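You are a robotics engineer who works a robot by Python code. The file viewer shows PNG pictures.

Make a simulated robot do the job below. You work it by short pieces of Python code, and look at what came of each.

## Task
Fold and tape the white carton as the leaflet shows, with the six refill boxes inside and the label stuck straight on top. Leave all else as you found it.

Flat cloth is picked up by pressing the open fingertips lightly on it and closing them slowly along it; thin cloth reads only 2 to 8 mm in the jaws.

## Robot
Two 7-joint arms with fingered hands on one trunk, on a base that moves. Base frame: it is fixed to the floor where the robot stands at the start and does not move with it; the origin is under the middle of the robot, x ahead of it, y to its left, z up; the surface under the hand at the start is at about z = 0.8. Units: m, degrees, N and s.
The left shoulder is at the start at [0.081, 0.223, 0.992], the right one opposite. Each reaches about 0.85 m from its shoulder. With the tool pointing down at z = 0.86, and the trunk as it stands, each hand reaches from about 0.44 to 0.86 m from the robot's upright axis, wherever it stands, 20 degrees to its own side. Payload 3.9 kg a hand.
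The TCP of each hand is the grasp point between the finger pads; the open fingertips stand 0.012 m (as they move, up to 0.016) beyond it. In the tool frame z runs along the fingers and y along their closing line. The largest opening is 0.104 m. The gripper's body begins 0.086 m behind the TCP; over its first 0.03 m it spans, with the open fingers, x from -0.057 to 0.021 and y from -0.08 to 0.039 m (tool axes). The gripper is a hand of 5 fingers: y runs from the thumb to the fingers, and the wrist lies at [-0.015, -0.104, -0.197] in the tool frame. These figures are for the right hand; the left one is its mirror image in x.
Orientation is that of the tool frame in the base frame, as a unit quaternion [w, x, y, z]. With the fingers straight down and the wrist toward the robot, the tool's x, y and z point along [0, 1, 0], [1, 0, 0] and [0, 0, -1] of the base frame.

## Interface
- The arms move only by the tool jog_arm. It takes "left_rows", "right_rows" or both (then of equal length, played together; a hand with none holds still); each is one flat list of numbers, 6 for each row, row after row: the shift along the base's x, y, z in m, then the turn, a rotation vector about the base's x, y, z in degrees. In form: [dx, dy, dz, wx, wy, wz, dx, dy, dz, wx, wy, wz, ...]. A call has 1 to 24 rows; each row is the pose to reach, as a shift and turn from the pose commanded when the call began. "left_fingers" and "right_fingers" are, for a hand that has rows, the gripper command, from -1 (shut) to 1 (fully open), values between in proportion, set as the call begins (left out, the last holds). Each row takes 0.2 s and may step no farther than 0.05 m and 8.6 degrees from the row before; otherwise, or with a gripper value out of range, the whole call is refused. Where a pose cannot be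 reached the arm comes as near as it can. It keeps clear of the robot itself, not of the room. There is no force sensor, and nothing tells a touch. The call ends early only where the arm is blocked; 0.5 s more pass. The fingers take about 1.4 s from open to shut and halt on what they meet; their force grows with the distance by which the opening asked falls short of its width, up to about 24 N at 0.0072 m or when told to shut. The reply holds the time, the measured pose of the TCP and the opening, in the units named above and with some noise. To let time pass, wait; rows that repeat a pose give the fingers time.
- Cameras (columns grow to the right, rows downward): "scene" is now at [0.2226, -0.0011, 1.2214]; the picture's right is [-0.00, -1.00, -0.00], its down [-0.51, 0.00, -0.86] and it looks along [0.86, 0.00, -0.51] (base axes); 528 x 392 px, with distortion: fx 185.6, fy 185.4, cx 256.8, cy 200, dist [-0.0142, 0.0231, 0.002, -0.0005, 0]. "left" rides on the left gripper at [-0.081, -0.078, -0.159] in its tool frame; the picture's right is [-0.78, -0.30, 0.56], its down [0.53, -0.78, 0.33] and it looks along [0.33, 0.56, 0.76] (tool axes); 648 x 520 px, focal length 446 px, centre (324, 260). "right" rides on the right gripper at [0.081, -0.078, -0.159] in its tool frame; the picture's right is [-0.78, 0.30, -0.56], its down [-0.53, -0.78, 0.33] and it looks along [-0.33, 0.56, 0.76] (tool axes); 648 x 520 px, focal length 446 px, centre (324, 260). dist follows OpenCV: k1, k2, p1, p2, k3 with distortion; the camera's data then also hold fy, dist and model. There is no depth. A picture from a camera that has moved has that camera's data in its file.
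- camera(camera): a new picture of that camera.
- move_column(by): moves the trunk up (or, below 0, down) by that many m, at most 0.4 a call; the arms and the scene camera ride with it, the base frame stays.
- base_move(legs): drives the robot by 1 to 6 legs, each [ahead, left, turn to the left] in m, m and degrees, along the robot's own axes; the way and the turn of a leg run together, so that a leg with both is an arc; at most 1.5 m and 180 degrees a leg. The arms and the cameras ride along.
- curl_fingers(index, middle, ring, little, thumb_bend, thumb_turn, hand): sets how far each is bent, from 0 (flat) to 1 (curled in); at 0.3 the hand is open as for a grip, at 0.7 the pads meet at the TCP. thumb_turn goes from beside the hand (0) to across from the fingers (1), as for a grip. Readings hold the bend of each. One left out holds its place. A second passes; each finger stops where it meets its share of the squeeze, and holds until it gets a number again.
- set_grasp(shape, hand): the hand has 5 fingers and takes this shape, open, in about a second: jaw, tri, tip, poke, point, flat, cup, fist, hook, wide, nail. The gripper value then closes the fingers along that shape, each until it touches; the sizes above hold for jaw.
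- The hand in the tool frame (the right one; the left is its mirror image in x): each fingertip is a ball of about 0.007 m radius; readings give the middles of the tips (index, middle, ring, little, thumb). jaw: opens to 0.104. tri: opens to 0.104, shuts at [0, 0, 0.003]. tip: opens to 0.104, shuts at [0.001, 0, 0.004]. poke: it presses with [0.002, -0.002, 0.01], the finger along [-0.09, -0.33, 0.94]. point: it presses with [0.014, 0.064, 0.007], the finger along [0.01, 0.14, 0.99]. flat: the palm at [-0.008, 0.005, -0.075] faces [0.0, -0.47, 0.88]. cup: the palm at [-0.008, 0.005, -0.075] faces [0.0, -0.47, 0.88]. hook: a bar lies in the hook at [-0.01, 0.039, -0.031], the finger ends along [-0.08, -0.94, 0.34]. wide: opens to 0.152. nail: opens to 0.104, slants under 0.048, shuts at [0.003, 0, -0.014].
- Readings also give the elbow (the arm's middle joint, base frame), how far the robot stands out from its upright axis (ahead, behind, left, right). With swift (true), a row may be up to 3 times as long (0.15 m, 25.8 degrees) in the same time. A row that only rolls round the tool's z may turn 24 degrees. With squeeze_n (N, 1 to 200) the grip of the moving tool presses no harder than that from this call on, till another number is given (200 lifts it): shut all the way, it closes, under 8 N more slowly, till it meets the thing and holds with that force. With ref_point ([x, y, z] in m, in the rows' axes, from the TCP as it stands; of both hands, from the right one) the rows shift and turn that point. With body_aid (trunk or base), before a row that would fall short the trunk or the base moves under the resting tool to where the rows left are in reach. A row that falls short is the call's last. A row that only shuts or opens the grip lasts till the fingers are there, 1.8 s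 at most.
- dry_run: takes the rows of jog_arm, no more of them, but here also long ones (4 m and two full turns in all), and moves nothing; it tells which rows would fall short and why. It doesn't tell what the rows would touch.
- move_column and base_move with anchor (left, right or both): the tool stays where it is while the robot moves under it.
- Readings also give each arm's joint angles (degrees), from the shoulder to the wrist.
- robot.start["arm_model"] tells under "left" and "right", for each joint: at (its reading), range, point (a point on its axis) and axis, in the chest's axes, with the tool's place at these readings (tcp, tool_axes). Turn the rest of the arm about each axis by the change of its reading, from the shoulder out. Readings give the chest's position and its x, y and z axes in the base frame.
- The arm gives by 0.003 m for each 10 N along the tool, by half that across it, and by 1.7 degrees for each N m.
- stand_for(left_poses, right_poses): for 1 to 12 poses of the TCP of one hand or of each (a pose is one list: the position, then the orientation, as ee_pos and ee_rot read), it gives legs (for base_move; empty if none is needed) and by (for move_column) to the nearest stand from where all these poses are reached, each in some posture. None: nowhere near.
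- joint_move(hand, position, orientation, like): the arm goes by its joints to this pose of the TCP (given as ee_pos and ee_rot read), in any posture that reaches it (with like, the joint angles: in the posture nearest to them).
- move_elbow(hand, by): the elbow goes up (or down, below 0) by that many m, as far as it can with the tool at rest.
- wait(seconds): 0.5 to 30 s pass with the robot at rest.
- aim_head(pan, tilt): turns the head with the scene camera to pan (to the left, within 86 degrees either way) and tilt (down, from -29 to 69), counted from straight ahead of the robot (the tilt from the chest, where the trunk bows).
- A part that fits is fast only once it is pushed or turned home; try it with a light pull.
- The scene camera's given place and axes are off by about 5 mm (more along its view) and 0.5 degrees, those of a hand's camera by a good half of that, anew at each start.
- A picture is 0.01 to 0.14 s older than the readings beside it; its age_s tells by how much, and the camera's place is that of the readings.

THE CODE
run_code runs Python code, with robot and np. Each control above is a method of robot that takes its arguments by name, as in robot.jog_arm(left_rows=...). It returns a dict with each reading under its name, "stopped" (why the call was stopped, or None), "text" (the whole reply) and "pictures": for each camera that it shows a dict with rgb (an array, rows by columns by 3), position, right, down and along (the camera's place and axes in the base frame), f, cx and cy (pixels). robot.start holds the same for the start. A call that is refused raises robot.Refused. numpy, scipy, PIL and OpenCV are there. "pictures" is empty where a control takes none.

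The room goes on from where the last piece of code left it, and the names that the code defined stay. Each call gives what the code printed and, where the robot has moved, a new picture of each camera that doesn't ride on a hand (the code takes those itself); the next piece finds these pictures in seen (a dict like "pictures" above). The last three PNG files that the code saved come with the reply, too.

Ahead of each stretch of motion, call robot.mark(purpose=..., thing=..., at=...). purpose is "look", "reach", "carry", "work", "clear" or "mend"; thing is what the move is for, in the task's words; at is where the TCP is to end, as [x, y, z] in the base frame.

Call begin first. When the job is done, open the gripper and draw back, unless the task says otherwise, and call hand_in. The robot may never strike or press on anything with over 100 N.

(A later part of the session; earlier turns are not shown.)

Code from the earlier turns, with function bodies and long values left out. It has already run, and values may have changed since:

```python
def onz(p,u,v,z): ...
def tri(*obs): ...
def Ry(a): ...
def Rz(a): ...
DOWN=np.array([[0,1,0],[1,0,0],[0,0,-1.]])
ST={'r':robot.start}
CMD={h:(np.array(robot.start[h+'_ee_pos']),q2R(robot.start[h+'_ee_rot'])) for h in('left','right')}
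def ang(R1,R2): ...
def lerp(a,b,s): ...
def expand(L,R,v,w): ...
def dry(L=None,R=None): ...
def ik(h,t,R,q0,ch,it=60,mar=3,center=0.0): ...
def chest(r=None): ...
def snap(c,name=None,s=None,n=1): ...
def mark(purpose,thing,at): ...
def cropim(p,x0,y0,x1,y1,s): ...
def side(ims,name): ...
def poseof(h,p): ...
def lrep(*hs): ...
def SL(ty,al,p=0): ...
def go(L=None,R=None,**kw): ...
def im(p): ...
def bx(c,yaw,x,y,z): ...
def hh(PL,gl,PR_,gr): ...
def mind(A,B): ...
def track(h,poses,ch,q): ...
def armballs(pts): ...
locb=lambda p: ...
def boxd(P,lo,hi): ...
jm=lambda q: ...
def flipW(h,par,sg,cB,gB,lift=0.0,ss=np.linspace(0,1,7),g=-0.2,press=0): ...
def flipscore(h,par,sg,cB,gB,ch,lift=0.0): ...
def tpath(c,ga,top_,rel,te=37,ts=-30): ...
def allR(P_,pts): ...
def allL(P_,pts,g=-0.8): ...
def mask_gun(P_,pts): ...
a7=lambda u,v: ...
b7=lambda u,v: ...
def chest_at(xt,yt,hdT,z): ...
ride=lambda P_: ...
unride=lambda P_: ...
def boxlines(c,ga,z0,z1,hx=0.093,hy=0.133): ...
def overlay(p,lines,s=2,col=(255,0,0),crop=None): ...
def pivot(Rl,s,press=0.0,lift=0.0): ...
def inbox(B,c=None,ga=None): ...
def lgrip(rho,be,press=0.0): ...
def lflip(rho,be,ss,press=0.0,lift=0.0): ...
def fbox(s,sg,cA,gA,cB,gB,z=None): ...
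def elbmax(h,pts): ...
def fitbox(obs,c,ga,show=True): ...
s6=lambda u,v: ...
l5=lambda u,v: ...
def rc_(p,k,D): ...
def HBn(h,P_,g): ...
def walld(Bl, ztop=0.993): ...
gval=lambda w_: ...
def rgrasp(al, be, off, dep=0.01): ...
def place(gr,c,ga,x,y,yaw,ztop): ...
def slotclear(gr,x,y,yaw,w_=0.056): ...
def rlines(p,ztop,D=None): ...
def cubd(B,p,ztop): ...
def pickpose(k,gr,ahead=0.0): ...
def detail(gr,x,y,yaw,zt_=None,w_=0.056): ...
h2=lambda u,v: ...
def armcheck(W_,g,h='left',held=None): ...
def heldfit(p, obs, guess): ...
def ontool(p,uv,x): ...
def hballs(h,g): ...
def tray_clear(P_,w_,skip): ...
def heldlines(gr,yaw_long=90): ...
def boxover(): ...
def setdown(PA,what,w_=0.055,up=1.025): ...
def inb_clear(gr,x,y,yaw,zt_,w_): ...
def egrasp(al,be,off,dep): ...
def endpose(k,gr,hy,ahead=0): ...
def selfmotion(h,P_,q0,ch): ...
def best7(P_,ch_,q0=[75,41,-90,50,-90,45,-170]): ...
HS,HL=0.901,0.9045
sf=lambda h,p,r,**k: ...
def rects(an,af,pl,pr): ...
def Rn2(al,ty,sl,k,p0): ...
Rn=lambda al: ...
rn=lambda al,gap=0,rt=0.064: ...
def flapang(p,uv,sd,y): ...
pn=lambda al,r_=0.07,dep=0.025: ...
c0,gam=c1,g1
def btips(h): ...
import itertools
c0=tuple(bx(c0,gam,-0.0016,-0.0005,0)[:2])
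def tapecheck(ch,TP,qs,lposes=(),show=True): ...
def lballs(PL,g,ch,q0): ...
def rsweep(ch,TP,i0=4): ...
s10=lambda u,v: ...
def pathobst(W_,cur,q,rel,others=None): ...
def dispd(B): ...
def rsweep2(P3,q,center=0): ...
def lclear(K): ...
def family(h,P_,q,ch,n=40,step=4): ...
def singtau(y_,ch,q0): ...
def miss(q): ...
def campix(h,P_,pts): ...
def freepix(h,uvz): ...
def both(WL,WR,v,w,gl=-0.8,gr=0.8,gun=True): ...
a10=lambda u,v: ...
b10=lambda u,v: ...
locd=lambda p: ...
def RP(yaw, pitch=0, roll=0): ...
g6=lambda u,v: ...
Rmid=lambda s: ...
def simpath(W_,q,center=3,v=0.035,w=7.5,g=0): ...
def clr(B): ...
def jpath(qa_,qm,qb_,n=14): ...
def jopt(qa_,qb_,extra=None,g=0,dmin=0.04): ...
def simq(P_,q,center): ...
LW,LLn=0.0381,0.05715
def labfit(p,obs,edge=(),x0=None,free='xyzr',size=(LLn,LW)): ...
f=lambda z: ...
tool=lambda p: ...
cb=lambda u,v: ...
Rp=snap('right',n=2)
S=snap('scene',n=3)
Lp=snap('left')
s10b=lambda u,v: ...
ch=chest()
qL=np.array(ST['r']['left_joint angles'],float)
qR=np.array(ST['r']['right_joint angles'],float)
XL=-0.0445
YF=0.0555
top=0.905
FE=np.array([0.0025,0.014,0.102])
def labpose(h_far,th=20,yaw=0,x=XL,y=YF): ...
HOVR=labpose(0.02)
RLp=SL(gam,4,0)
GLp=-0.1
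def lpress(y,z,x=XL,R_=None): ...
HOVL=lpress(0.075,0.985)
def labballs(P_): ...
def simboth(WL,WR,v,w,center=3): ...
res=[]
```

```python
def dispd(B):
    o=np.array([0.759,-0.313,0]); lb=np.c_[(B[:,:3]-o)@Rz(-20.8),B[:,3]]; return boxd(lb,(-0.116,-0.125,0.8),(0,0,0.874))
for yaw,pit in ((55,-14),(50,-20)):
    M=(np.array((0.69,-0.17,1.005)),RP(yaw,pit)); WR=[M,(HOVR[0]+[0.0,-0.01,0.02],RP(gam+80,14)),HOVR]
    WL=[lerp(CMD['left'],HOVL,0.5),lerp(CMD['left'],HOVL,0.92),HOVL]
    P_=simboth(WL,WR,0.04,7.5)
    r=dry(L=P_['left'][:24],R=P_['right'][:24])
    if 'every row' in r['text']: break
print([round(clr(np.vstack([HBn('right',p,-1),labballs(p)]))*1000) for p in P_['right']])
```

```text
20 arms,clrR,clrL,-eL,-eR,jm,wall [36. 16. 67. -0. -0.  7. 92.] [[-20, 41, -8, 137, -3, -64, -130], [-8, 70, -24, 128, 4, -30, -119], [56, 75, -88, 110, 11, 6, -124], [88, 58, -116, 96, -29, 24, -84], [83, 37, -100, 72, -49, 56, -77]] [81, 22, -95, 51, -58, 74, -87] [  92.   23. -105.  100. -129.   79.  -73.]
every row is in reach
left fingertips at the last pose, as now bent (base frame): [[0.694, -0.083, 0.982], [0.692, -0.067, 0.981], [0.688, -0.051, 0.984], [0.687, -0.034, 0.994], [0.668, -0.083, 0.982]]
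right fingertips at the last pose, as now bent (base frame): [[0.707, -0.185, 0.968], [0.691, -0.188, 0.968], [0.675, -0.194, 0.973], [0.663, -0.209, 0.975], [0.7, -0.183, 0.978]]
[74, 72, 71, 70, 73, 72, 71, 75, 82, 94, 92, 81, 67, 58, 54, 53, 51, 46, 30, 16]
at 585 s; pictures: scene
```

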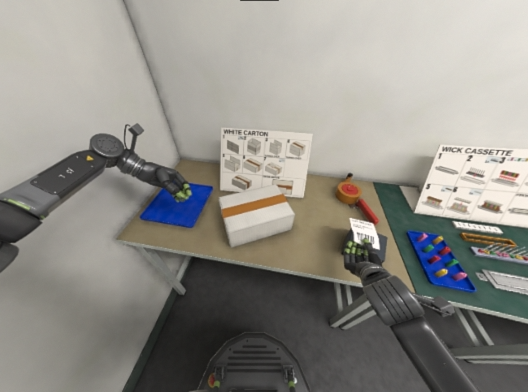

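```python
mark('carry','label',labpose(0)[0])
go(L=WL,R=WR,lf=-0.55,v=0.04,w=7.5)
lrep(); btips('left')
Rp=snap('right',n=3); S=snap('scene',n=4); Lp=snap('left',n=3)
TGT=[(bx(c0,gam,XL+a*LW,YF-LLn+b*LLn,top),bx(c0,gam,XL+c*LW,YF-LLn+d*LLn,top)) for a,b,c,d in((1,1,1,-1),(1,-1,-1,-1),(-1,-1,-1,1),(-1,1,1,1))]
BT=boxlines(c0,gam,0.8,HL)[4:8]
side([overlay(Lp,TGT+BT,2)],'l.png'); side([overlay(Rp,TGT+BT,2)],'r.png'); side([overlay(S,TGT+BT,8,crop=(200,150,330,260))],'S.png')
```

```text
t 591.4
 left: pos [0.6741 0.1248 0.9856] err [ 0.1 -0.2  0.6]mm 0.4deg w=0.0334 q=[79.5, 25.0, -89.3, 101.7, -137.7, 89.0, -81.3]
 right: pos [0.7256 0.0278 0.9733] err [-0.3  0.4  0.3]mm 0.1deg w=0.0001 q=[97.0, 16.1, -134.0, 54.6, -19.6, 62.2, -100.4]
 live left [0.6732 0.1249 0.9852] err [-0.8 -0.2  0.2] 0.45 bend [0.57, 0.57, 0.57, 0.57, 0.57, 1.0] 
   tips [[0.6971, 0.1309, 0.9819], [0.6896, 0.1458, 0.9801], [0.6524, 0.1131, 0.9818]]
 live right [0.728  0.028  0.9725] err [ 2.1  0.6 -0.5] 0.29 bend [0.7, 0.71, 0.72, 0.72, 0.7, 1.0] 
   tips [[0.7311, 0.0322, 0.9674], [0.7164, 0.0253, 0.9679], [0.725, 0.0326, 0.9777]]
left [[-0.0215, 0.0688, 0.9819], [-0.0207, 0.0854, 0.9801], [-0.0211, 0.1015, 0.9834], [-0.019, 0.1194, 0.9942], [-0.0692, 0.0751, 0.9818]]
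at 591 s; pictures: scene, l.png, r.png, S.png
```

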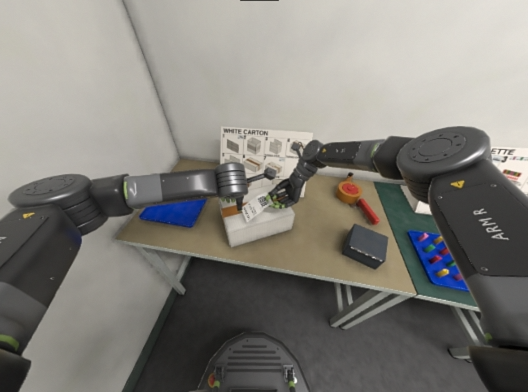

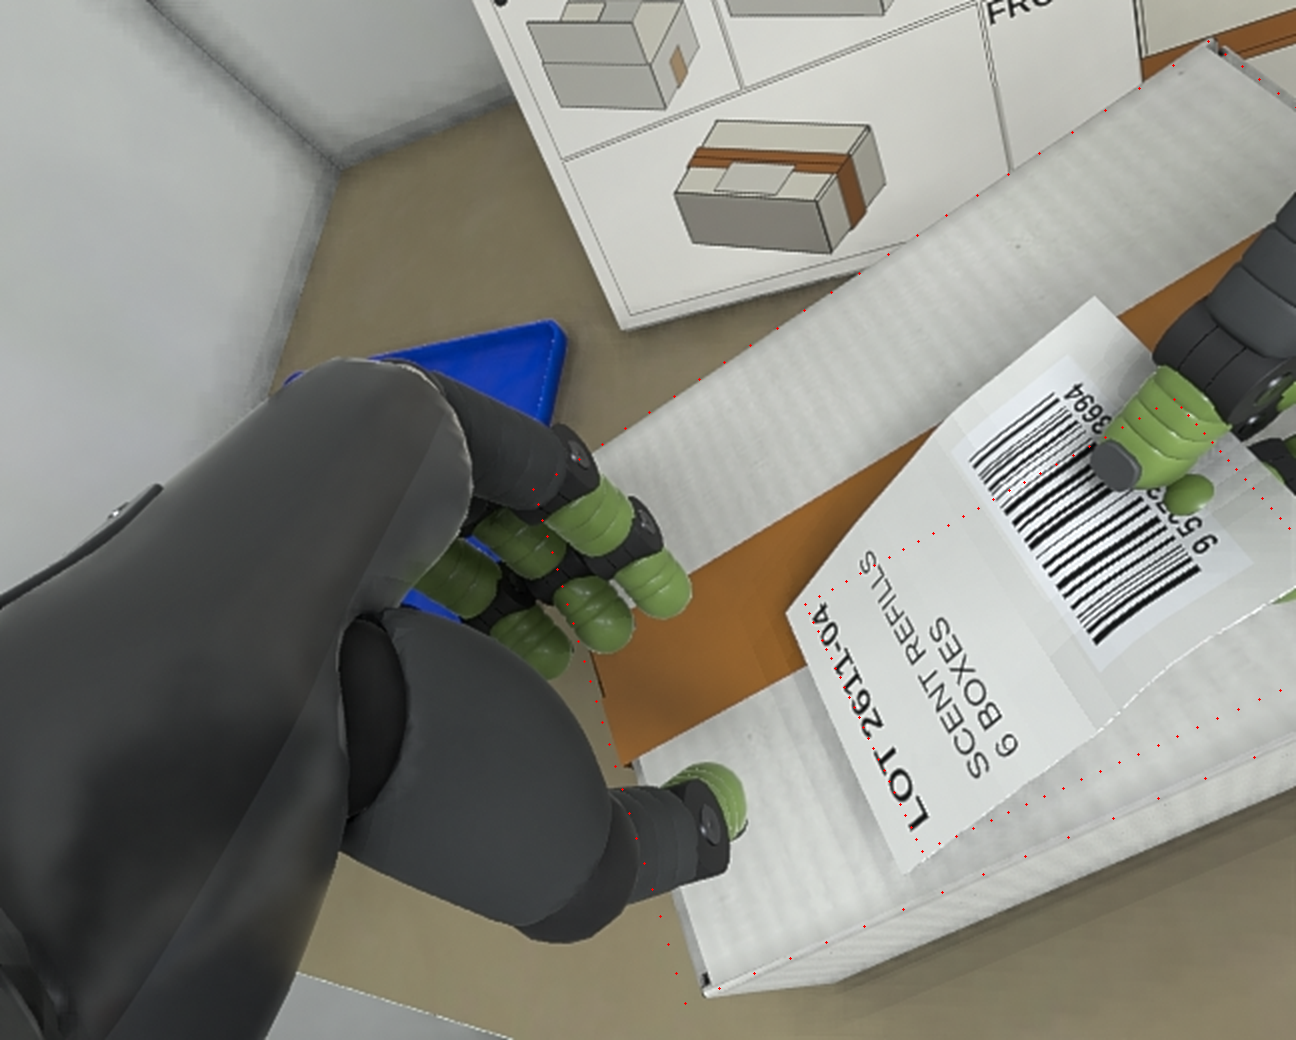

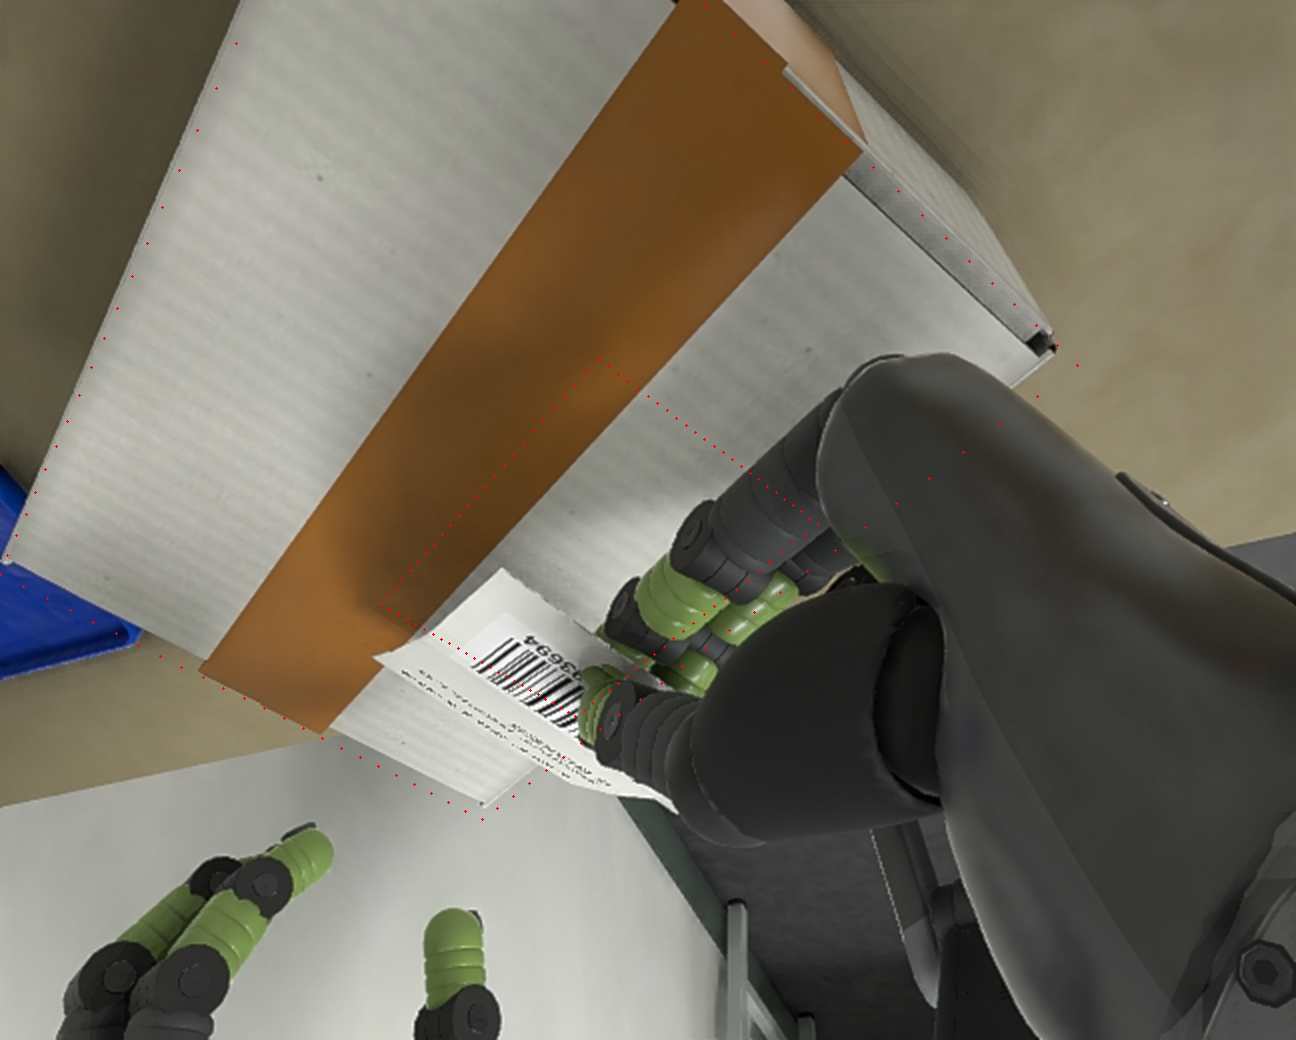

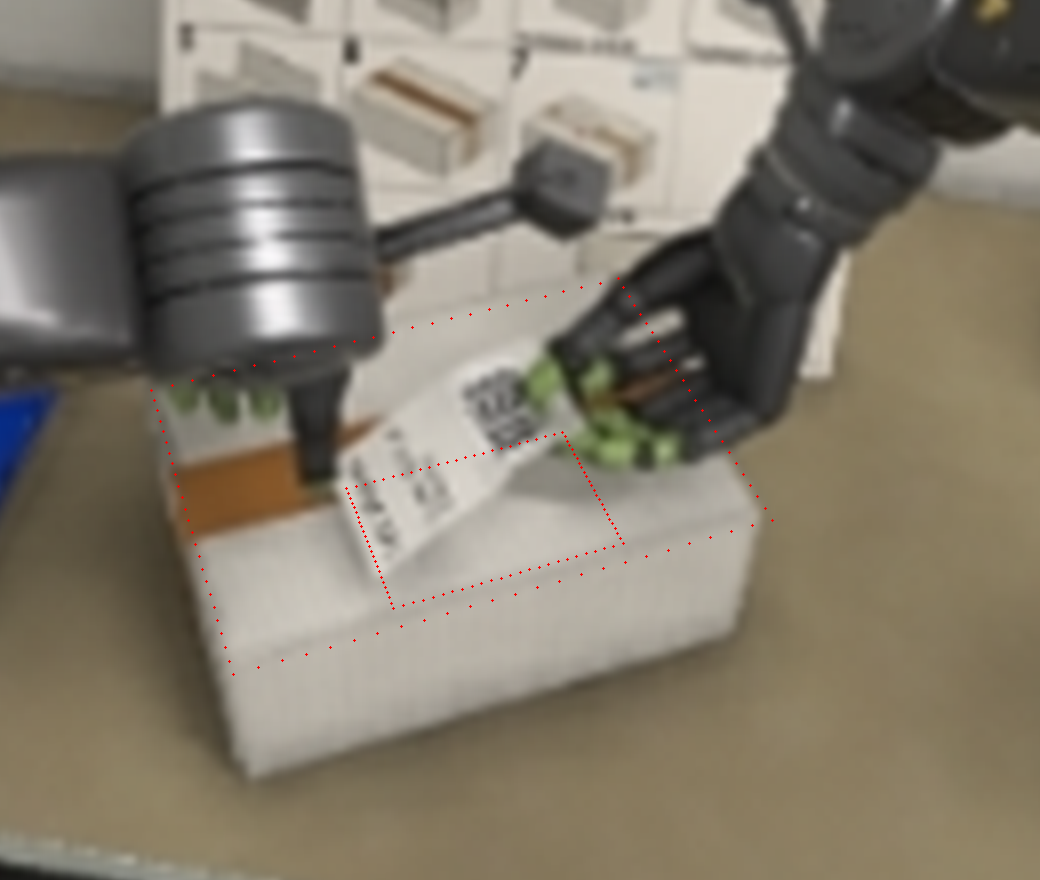

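```python
s8=lambda u,v:(200+u/8-0.44,150+v/8-0.44)
TRc=tri((Lp,*h2(786,612)),(Rp,*h2(374,657))); BRc=tri((Lp,*h2(1095,296)),(Rp,*h2(502,568))); print('TR',locb(TRc[0]),TRc[1],'BR',locb(BRc[0]),BRc[1])
k1=tri((Lp,*h2(950,414)),(Rp,*h2(440,623))); print('kink',locb(k1[0]),k1[1])
for z in (0.91,0.915,0.92,0.925):
    a,b=onz(Lp,*h2(786,612),z),onz(Lp,*h2(905,872),z); print(z,locb(a),locb(b),round(np.linalg.norm(a-b),4))
print('scene TR,TL',locb(tri((Lp,*h2(786,612)),(S,*s8(336,461)))[0]),locb(tri((Lp,*h2(905,872)),(S,*s8(382,578)))[0]))
nl=tri((Lp,*h2(708,994)),(Rp,*h2(484,806))); print('near-left',locb(nl[0]),nl[1]); te=tri((Lp,*h2(622,766)),(Rp,*h2(322,735))); print('tape near-left',locb(te[0]),te[1])
print('L cam: near edge',[locb(onz(Lp,*h2(*uv),0.9035)) for uv in((712,992),(1000,862),(1294,737))],'tape near',[locb(onz(Lp,*h2(*uv),0.9055)) for uv in((622,766),(803,667))],'tape far',[locb(onz(Lp,*h2(*uv),0.9055)) for uv in((692,570),(930,432),(1258,235))],'far-right',locb(onz(Lp,*h2(1213,40),0.9035)))
print('R cam: tape near',[locb(onz(Rp,*h2(*uv),0.9055)) for uv in((322,735),(863,151))],'far',[locb(onz(Rp,*h2(*uv),0.9055)) for uv in((199,670),(678,0))],'corners',[locb(onz(Rp,*h2(*uv),0.9035)) for uv in((1055,348),(5,562),(484,806))])
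```

```text
TR [-0.0127  0.0587  0.9212] [0.0007, 0.0007] BR [-0.0065 -0.0428  0.9701] [0.0009, 0.0009]
kink [-0.0078 -0.0065  0.9584] [0.0007, 0.0007]
0.91 [-0.008   0.0607  0.91  ] [-0.0863  0.0607  0.91  ] 0.0782
0.915 [-0.0104  0.0596  0.915 ] [-0.087   0.0596  0.915 ] 0.0766
0.92 [-0.0128  0.0585  0.92  ] [-0.0878  0.0585  0.92  ] 0.075
0.925 [-0.0152  0.0574  0.925 ] [-0.0886  0.0573  0.925 ] 0.0734
scene TR,TL [-0.0154  0.0585  0.9326] [-0.0878  0.0583  0.9334]
near-left [-0.0917  0.1283  0.9011] [0.0013, 0.0013]
tape near-left [-0.0231  0.1318  0.9036] [0.0008, 0.0008]
L cam: near edge [array([-0.093 ,  0.1248,  0.9035]), array([-0.0919,  0.0394,  0.9035]), array([-0.0924, -0.0316,  0.9035])] tape near [array([-0.0246,  0.1302,  0.9055]), array([-0.024 ,  0.064 ,  0.9055])] tape far [array([0.024 , 0.0847, 0.9055]), array([ 0.023 , -0.002 ,  0.9055]), array([ 0.0237, -0.1016,  0.9055])] far-right [ 0.0933 -0.1346  0.9035]
R cam: tape near [array([-0.0221,  0.13  ,  0.9055]), array([-0.0191, -0.134 ,  0.9055])] far [array([0.0257, 0.1287, 0.9055]), array([ 0.0279, -0.1304,  0.9055])] corners [array([-0.0862, -0.1322,  0.9035]), array([0.0931, 0.1274, 0.9035]), array([-0.0895,  0.1263,  0.9035])]
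at 591 s; pictures: none, as the robot has not moved
```

```python
RLp=SL(gam,0,0.8)
R1=(bx(c0,gam,-0.0435,-0.0395,top+0.053),RP(gam+90,20.5)); R2=(bx(c0,gam,-0.0435,-0.0395,top+0.039),RP(gam+90,22))
L1=lpress(0.05,0.965,-0.0455); L2=lpress(0.034,0.947,-0.0455)
print(hh(lpress(0.033,0.913,-0.0455),-0.2,R2,-1)); B=HBn('right',R2,-1); print('finger backs',((B[:,2]-B[:,3]).min()-top).round(4))
mark('carry','label',R2[0])
go(L=[L1,L2],R=[R1,R2],v=[0.012,0.007])
btips('left'); btips('right')
Rp=snap('right',n=2); Lp=snap('left',n=2); S=snap('scene',n=3)
XL=-0.0465; YF=0.0547
TGT=[(bx(c0,gam,XL+a*LW,YF-LLn+b*LLn,top),bx(c0,gam,XL+c*LW,YF-LLn+d*LLn,top)) for a,b,c,d in((1,1,1,-1),(1,-1,-1,-1),(-1,-1,-1,1),(-1,1,1,1))]
side([overlay(Lp,TGT+BT,2)],'l.png'); side([overlay(Rp,TGT+BT,2)],'r.png'); side([overlay(S,TGT+BT,8,crop=(200,150,330,260))],'S.png')
```

```text
hands 47 (imcp,tip_)
finger backs 0.0114
t 593.2
 left: pos [0.6953 0.0882 0.9471] err [ 2.2 -0.7  0.1]mm 0.3deg w=0.0334 q=[77.5, 14.7, -92.9, 90.0, -140.1, 88.7, -81.7]
 right: pos [0.731  0.0243 0.9432] err [ 0.1 -1.4 -0.8]mm 0.3deg w=0.0001 q=[90.6, 16.7, -125.5, 50.8, -30.6, 63.2, -97.4]
left [[-0.0202, 0.0282, 0.9423], [-0.0194, 0.0449, 0.9418], [-0.0199, 0.0607, 0.9463], [-0.018, 0.0777, 0.9584], [-0.0679, 0.0345, 0.9419]]
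right [[-0.0364, -0.0362, 0.9387], [-0.0536, -0.0365, 0.9384], [-0.0694, -0.0394, 0.9434], [-0.0844, -0.0522, 0.9449], [-0.0425, -0.034, 0.9481]]
at 593 s; pictures: scene, l.png, r.png, S.png
```

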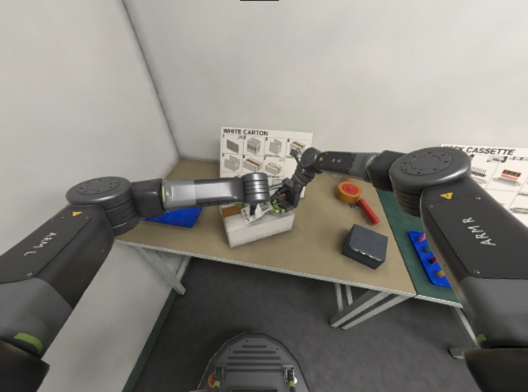

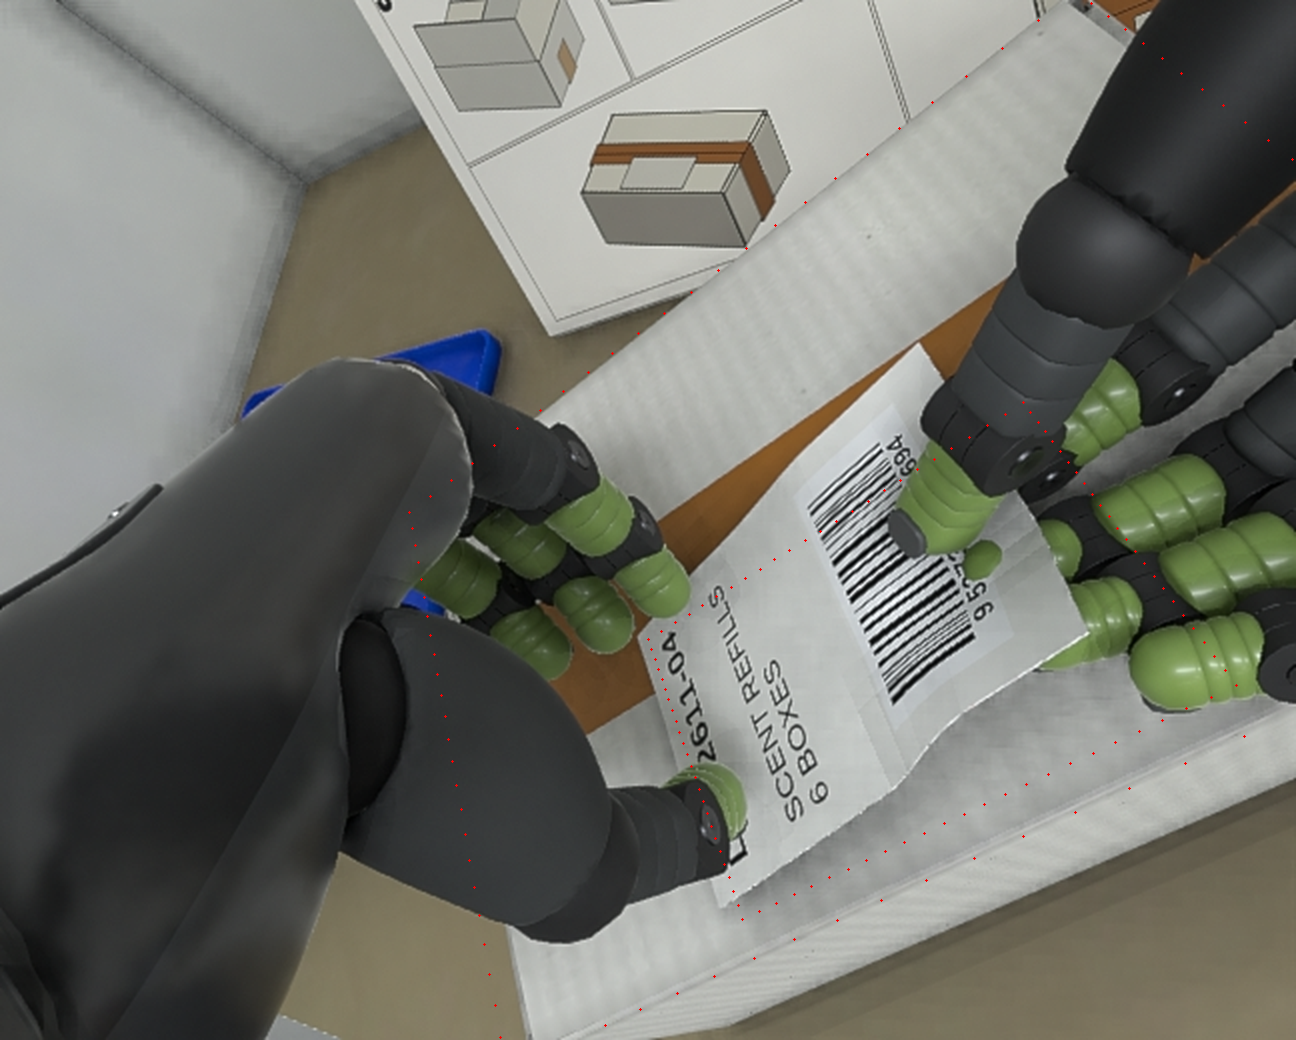

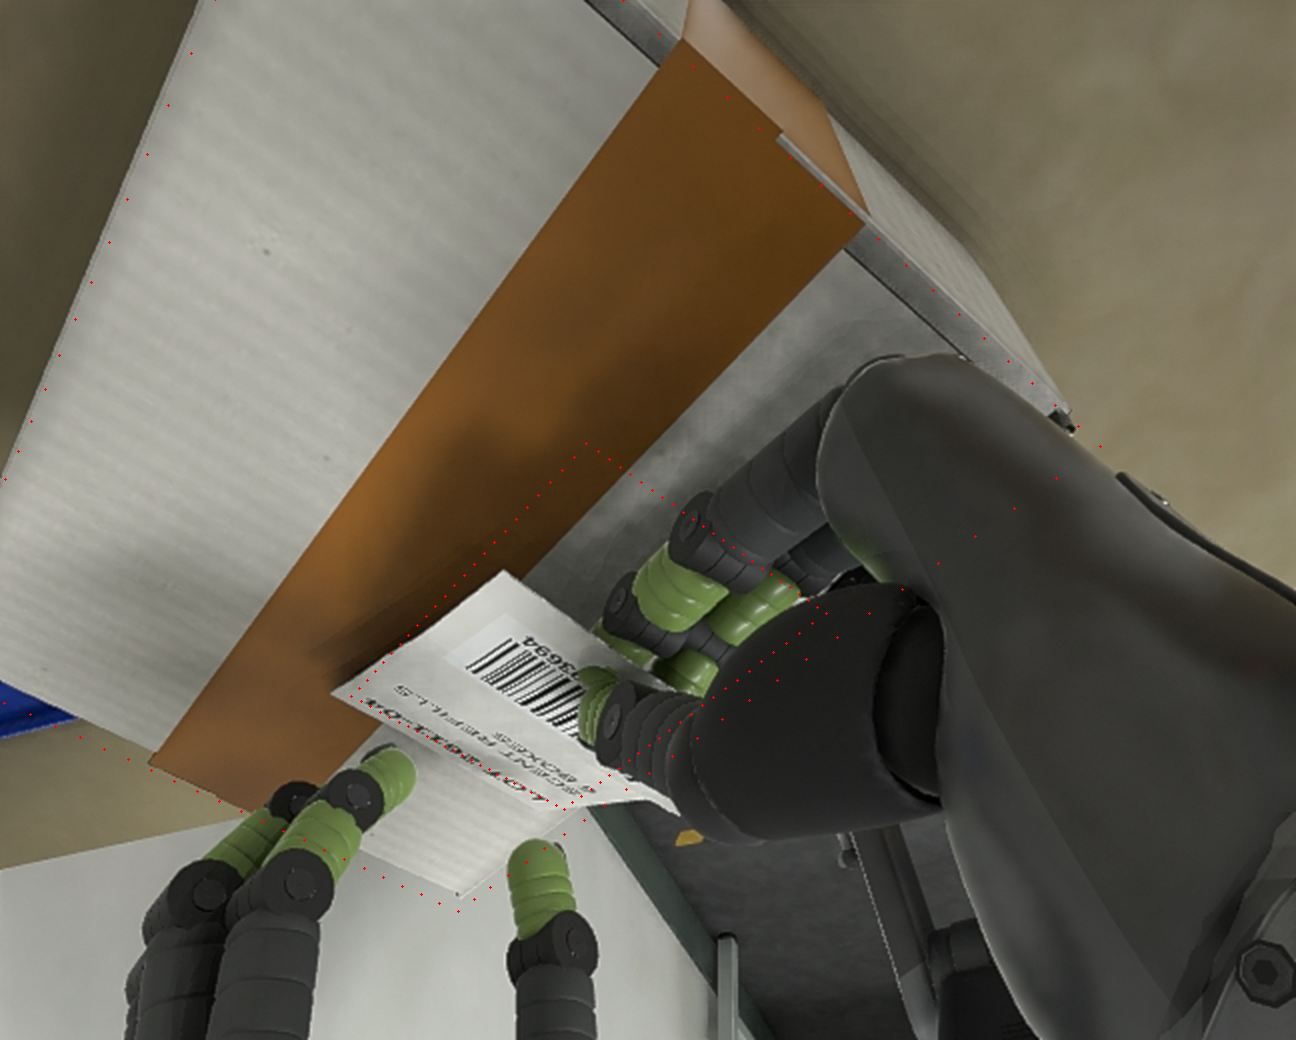

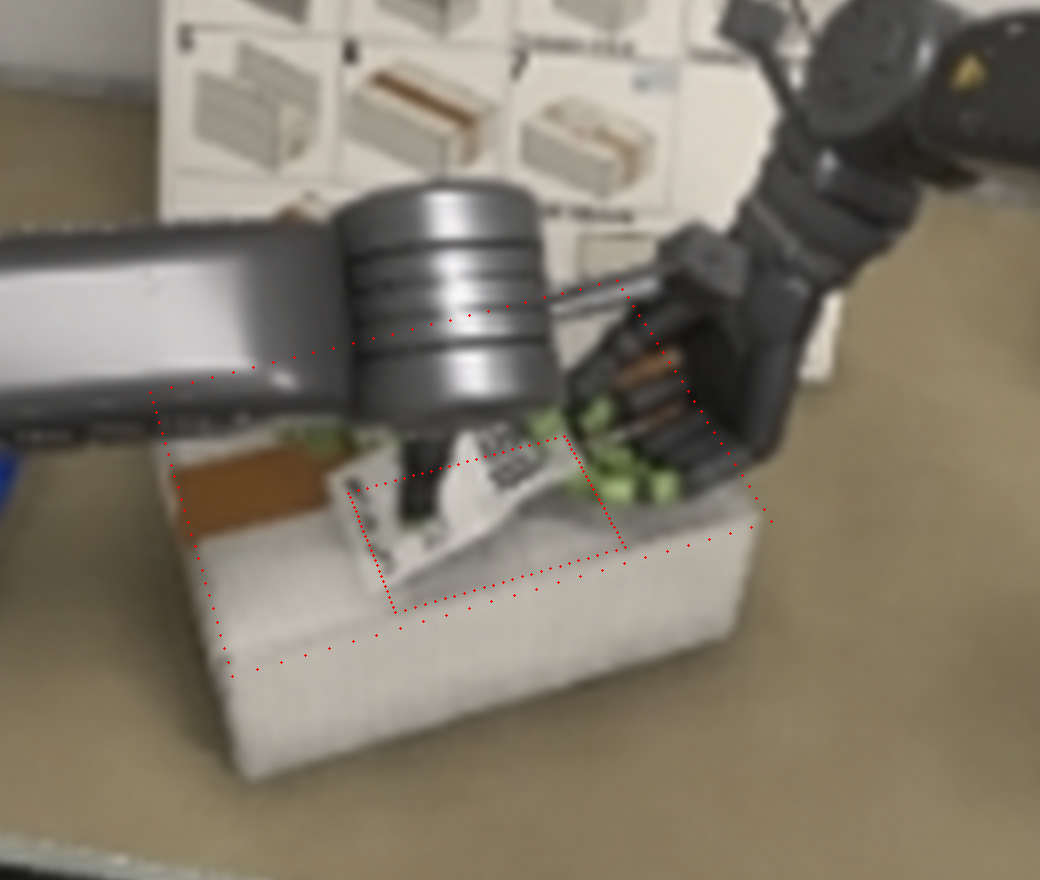

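```python
for n_,a,b in (('TR',(639,635),(331,692)),('TL',(724,908),(547,820)),('BR',(918,343),(505,570))):
    r_=tri((Lp,*h2(*a)),(Rp,*h2(*b))); print(n_,locb(r_[0]),r_[1],'L on top',locb(onz(Lp,*h2(*a),0.906)))
print('near edge',[locb(onz(Lp,*h2(*uv),0.9035)) for uv in((560,1036),(930,868),(1294,702))])
L3=lpress(0.034,0.9135,-0.047)
mark('work','label',L3[0])
go(L=[lpress(0.034,0.925,-0.047),L3],v=[0.008,0.004])
btips('left'); lrep('left')
Rp=snap('right',n=2); Lp=snap('left',n=2); S=snap('scene',n=3)
side([overlay(Lp,TGT+BT,2)],'l.png'); side([overlay(Rp,TGT+BT,2)],'r.png')
```

```text
TR [-0.0039  0.0587  0.9031] [0.0007, 0.0007] L on top [-0.0063  0.0565  0.906 ]
TL [-0.0812  0.0568  0.9093] [0.0007, 0.0007] L on top [-0.081   0.0579  0.906 ]
BR [-0.0037 -0.0473  0.9422] [0.0005, 0.0005] L on top [ 0.0229 -0.0479  0.906 ]
near edge [array([-0.0908,  0.1146,  0.9035]), array([-0.0911,  0.0095,  0.9035]), array([-0.0911, -0.0658,  0.9035])]
t 594.6
 left: pos [0.6919 0.0867 0.9184] err [ 0.  -1.4  4.9]mm 0.3deg w=0.0344 q=[75.0, 14.1, -94.9, 88.2, -142.6, 86.1, -80.3]
left [[-0.0242, 0.0266, 0.915], [-0.0234, 0.0433, 0.9145], [-0.0239, 0.0592, 0.9189], [-0.022, 0.0762, 0.9309], [-0.0723, 0.0345, 0.9152]]
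 live left [0.6916 0.0865 0.9184] err [-0.3 -1.6  4.9] 0.24 bend [0.57, 0.57, 0.57, 0.57, 0.56, 1.0] 
   tips [[0.7154, 0.0928, 0.915], [0.7079, 0.1078, 0.9145], [0.6695, 0.0761, 0.9152]]
at 595 s; pictures: scene, l.png, r.png
```

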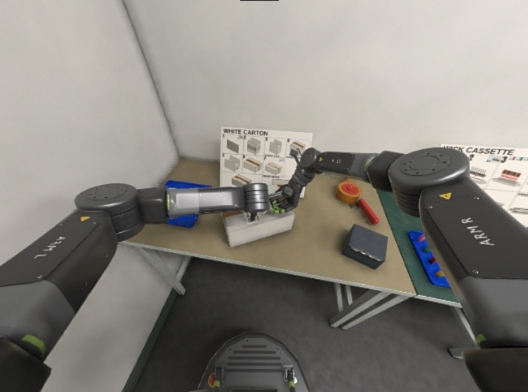

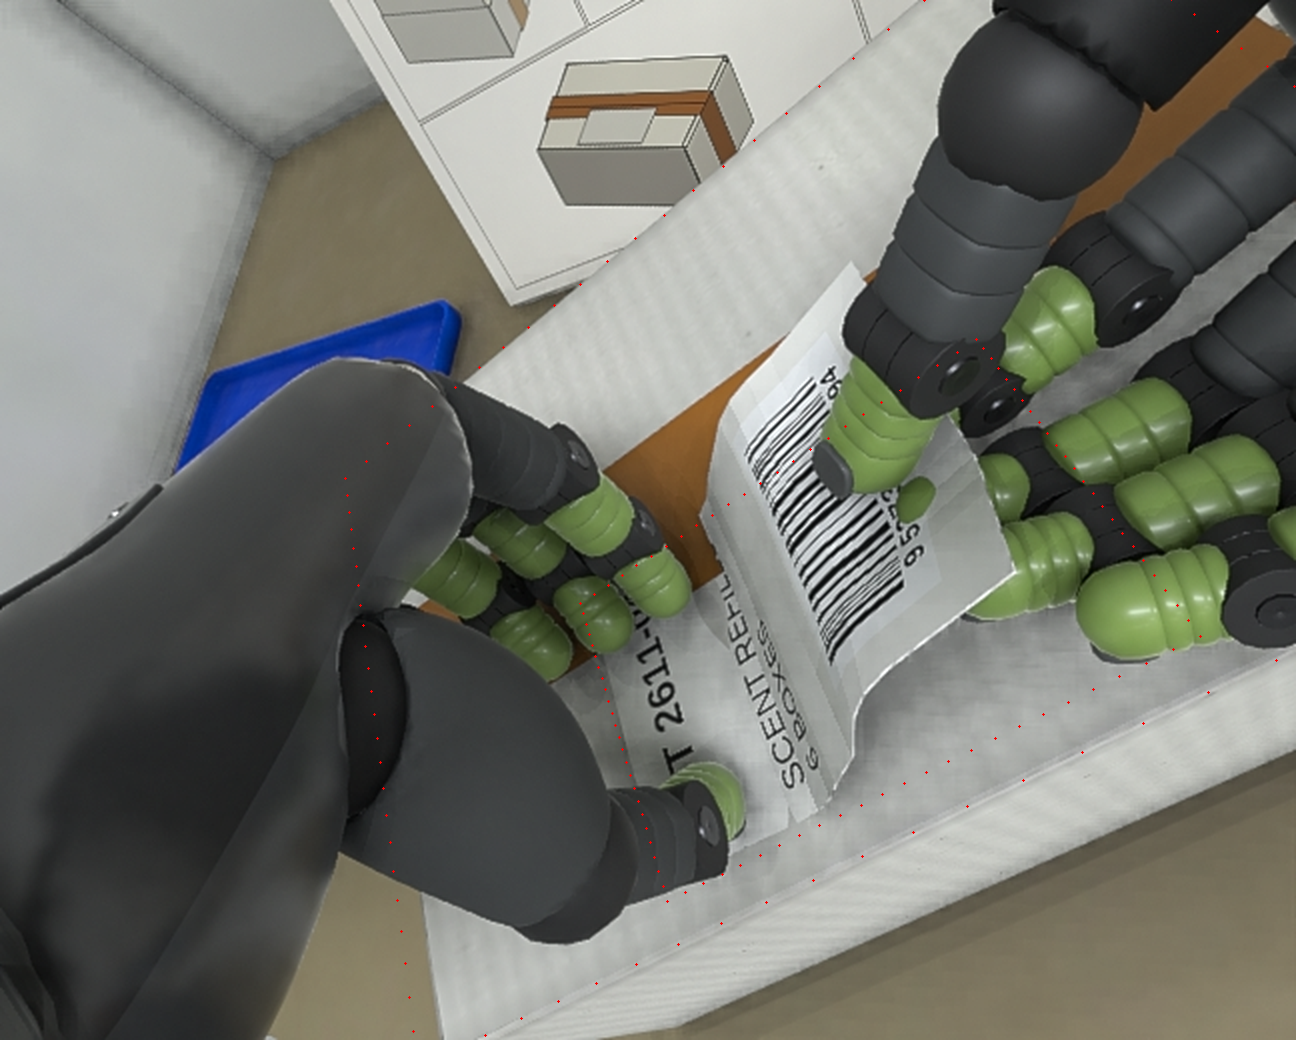

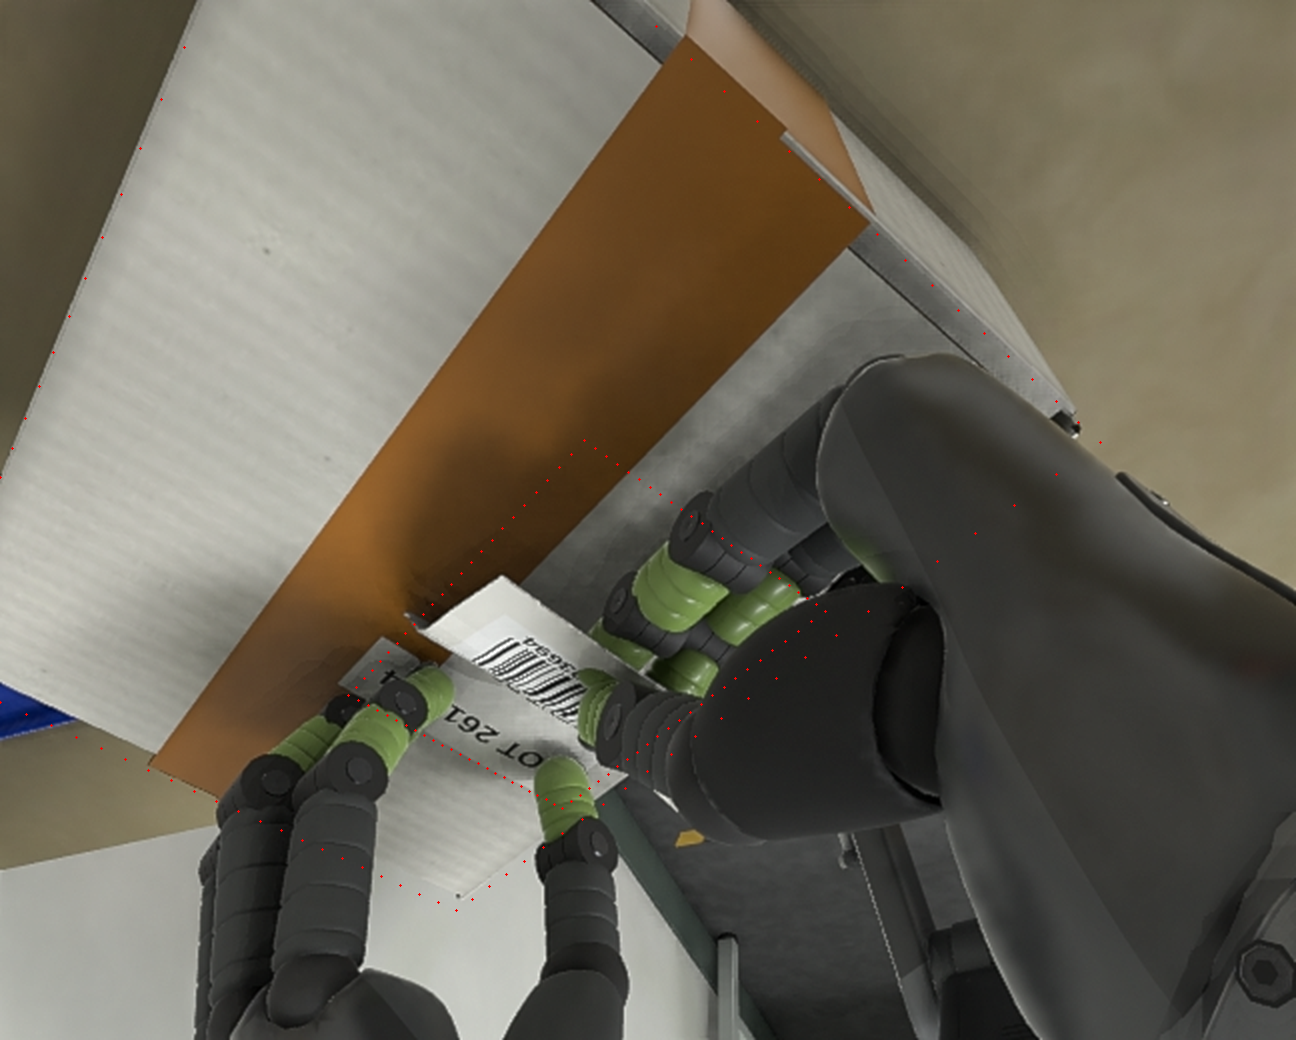

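```python
side([cropim(Lp,280,220,450,450,4),cropim(Rp,155,280,330,420,4)],'H.png')
print('far edge',[locb(onz(Lp,*h2(*uv),0.906)) for uv in((606,657),(640,786))],'near side',[locb(onz(Lp,*h2(*uv),0.906)) for uv in((728,852),(790,826))],'R: TR',locb(onz(Rp,*h2(339,683),0.906)),locb(onz(Rp,*h2(384,637),0.906)))
print('near box edge',[locb(onz(Lp,*h2(*uv),0.9035)) for uv in((480,1038),(900,838),(1294,652))])
```

```text
far edge [array([-0.0269,  0.0512,  0.906 ]), array([-0.06  ,  0.0524,  0.906 ])] near side [array([-0.0815,  0.0369,  0.906 ]), array([-0.0825,  0.022 ,  0.906 ])] R: TR [-0.0038  0.0507  0.906 ] [-0.0045  0.0256  0.906 ]
near box edge [array([-0.0928,  0.1135,  0.9035]), array([-0.0928,  0.0031,  0.9035]), array([-0.0929, -0.0694,  0.9035])]
at 595 s; pictures: H.png
```

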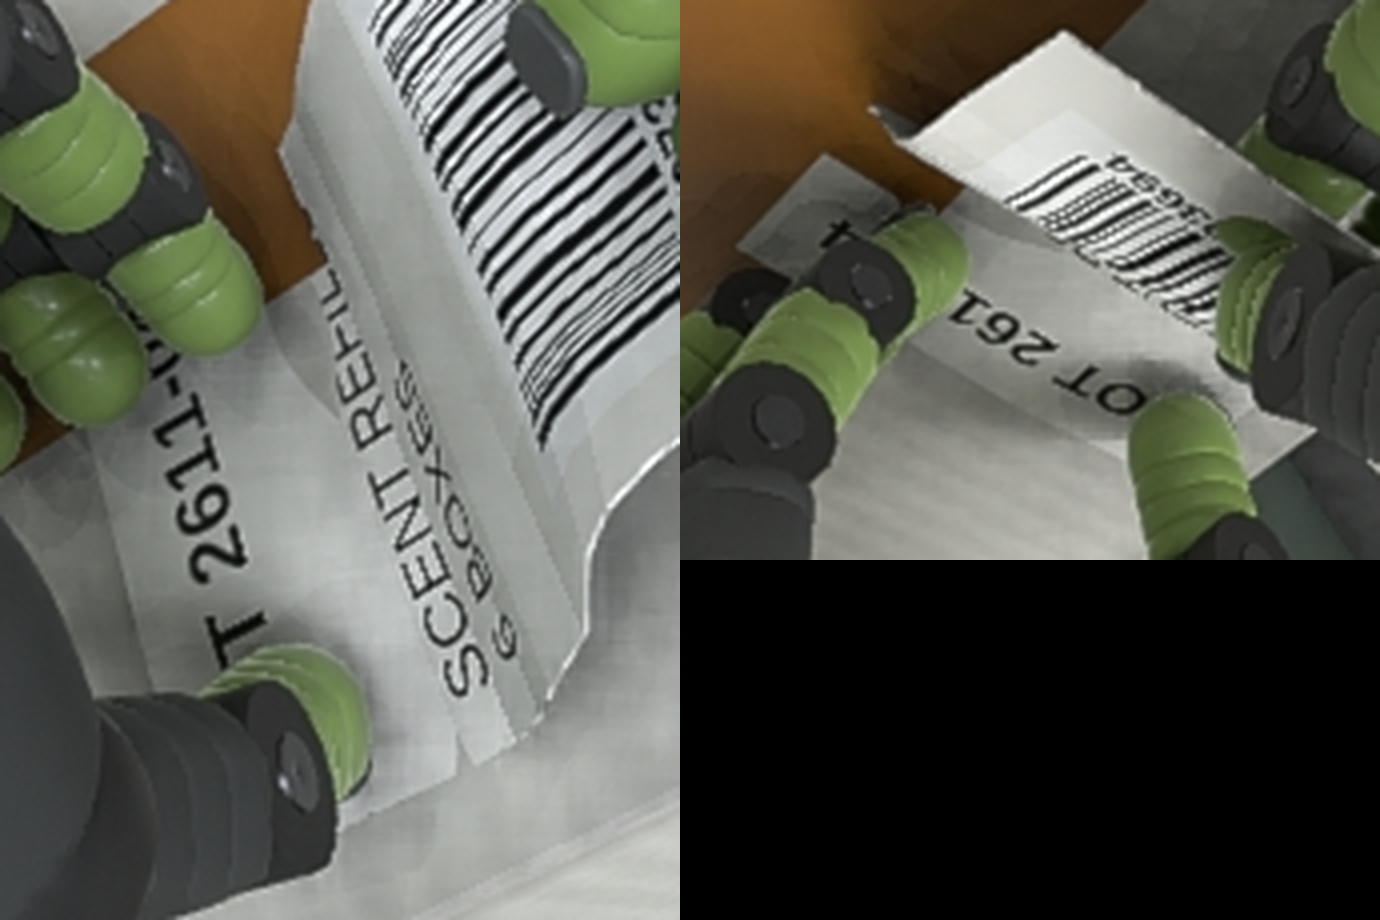

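```python
R3=(R2[0]+Rz(gam)@[0,-0.035,0.002],R2[1]); R4=(R2[0]+Rz(gam)@[0.0,-0.085,0.03],R2[1])
r=dry(R=[R3,R4])
mark('clear','label',R4[0])
go(R=[None,R3,R4],rf=-0.8,v=[0.01,0.009,0.02])
Rp=snap('right',n=2); Lp=snap('left',n=2); S=snap('scene',n=3)
side([overlay(Lp,TGT+BT,2)],'l.png'); side([overlay(Rp,TGT+BT,2)],'r.png')
```

```text
every row is in reach
right fingertips at the last pose, as now bent (base frame): [[0.729, -0.271, 0.969], [0.712, -0.274, 0.969], [0.697, -0.28, 0.974], [0.685, -0.295, 0.976], [0.722, -0.269, 0.979]]
t 597.6
 right: pos [ 0.7734 -0.0492  0.9734] err [ 1.  -0.8 -0.6]mm 0.3deg w=0.0146 q=[89.7, 19.3, -122.9, 36.9, -30.8, 76.6, -105.8]
at 598 s; pictures: scene, l.png, r.png
```

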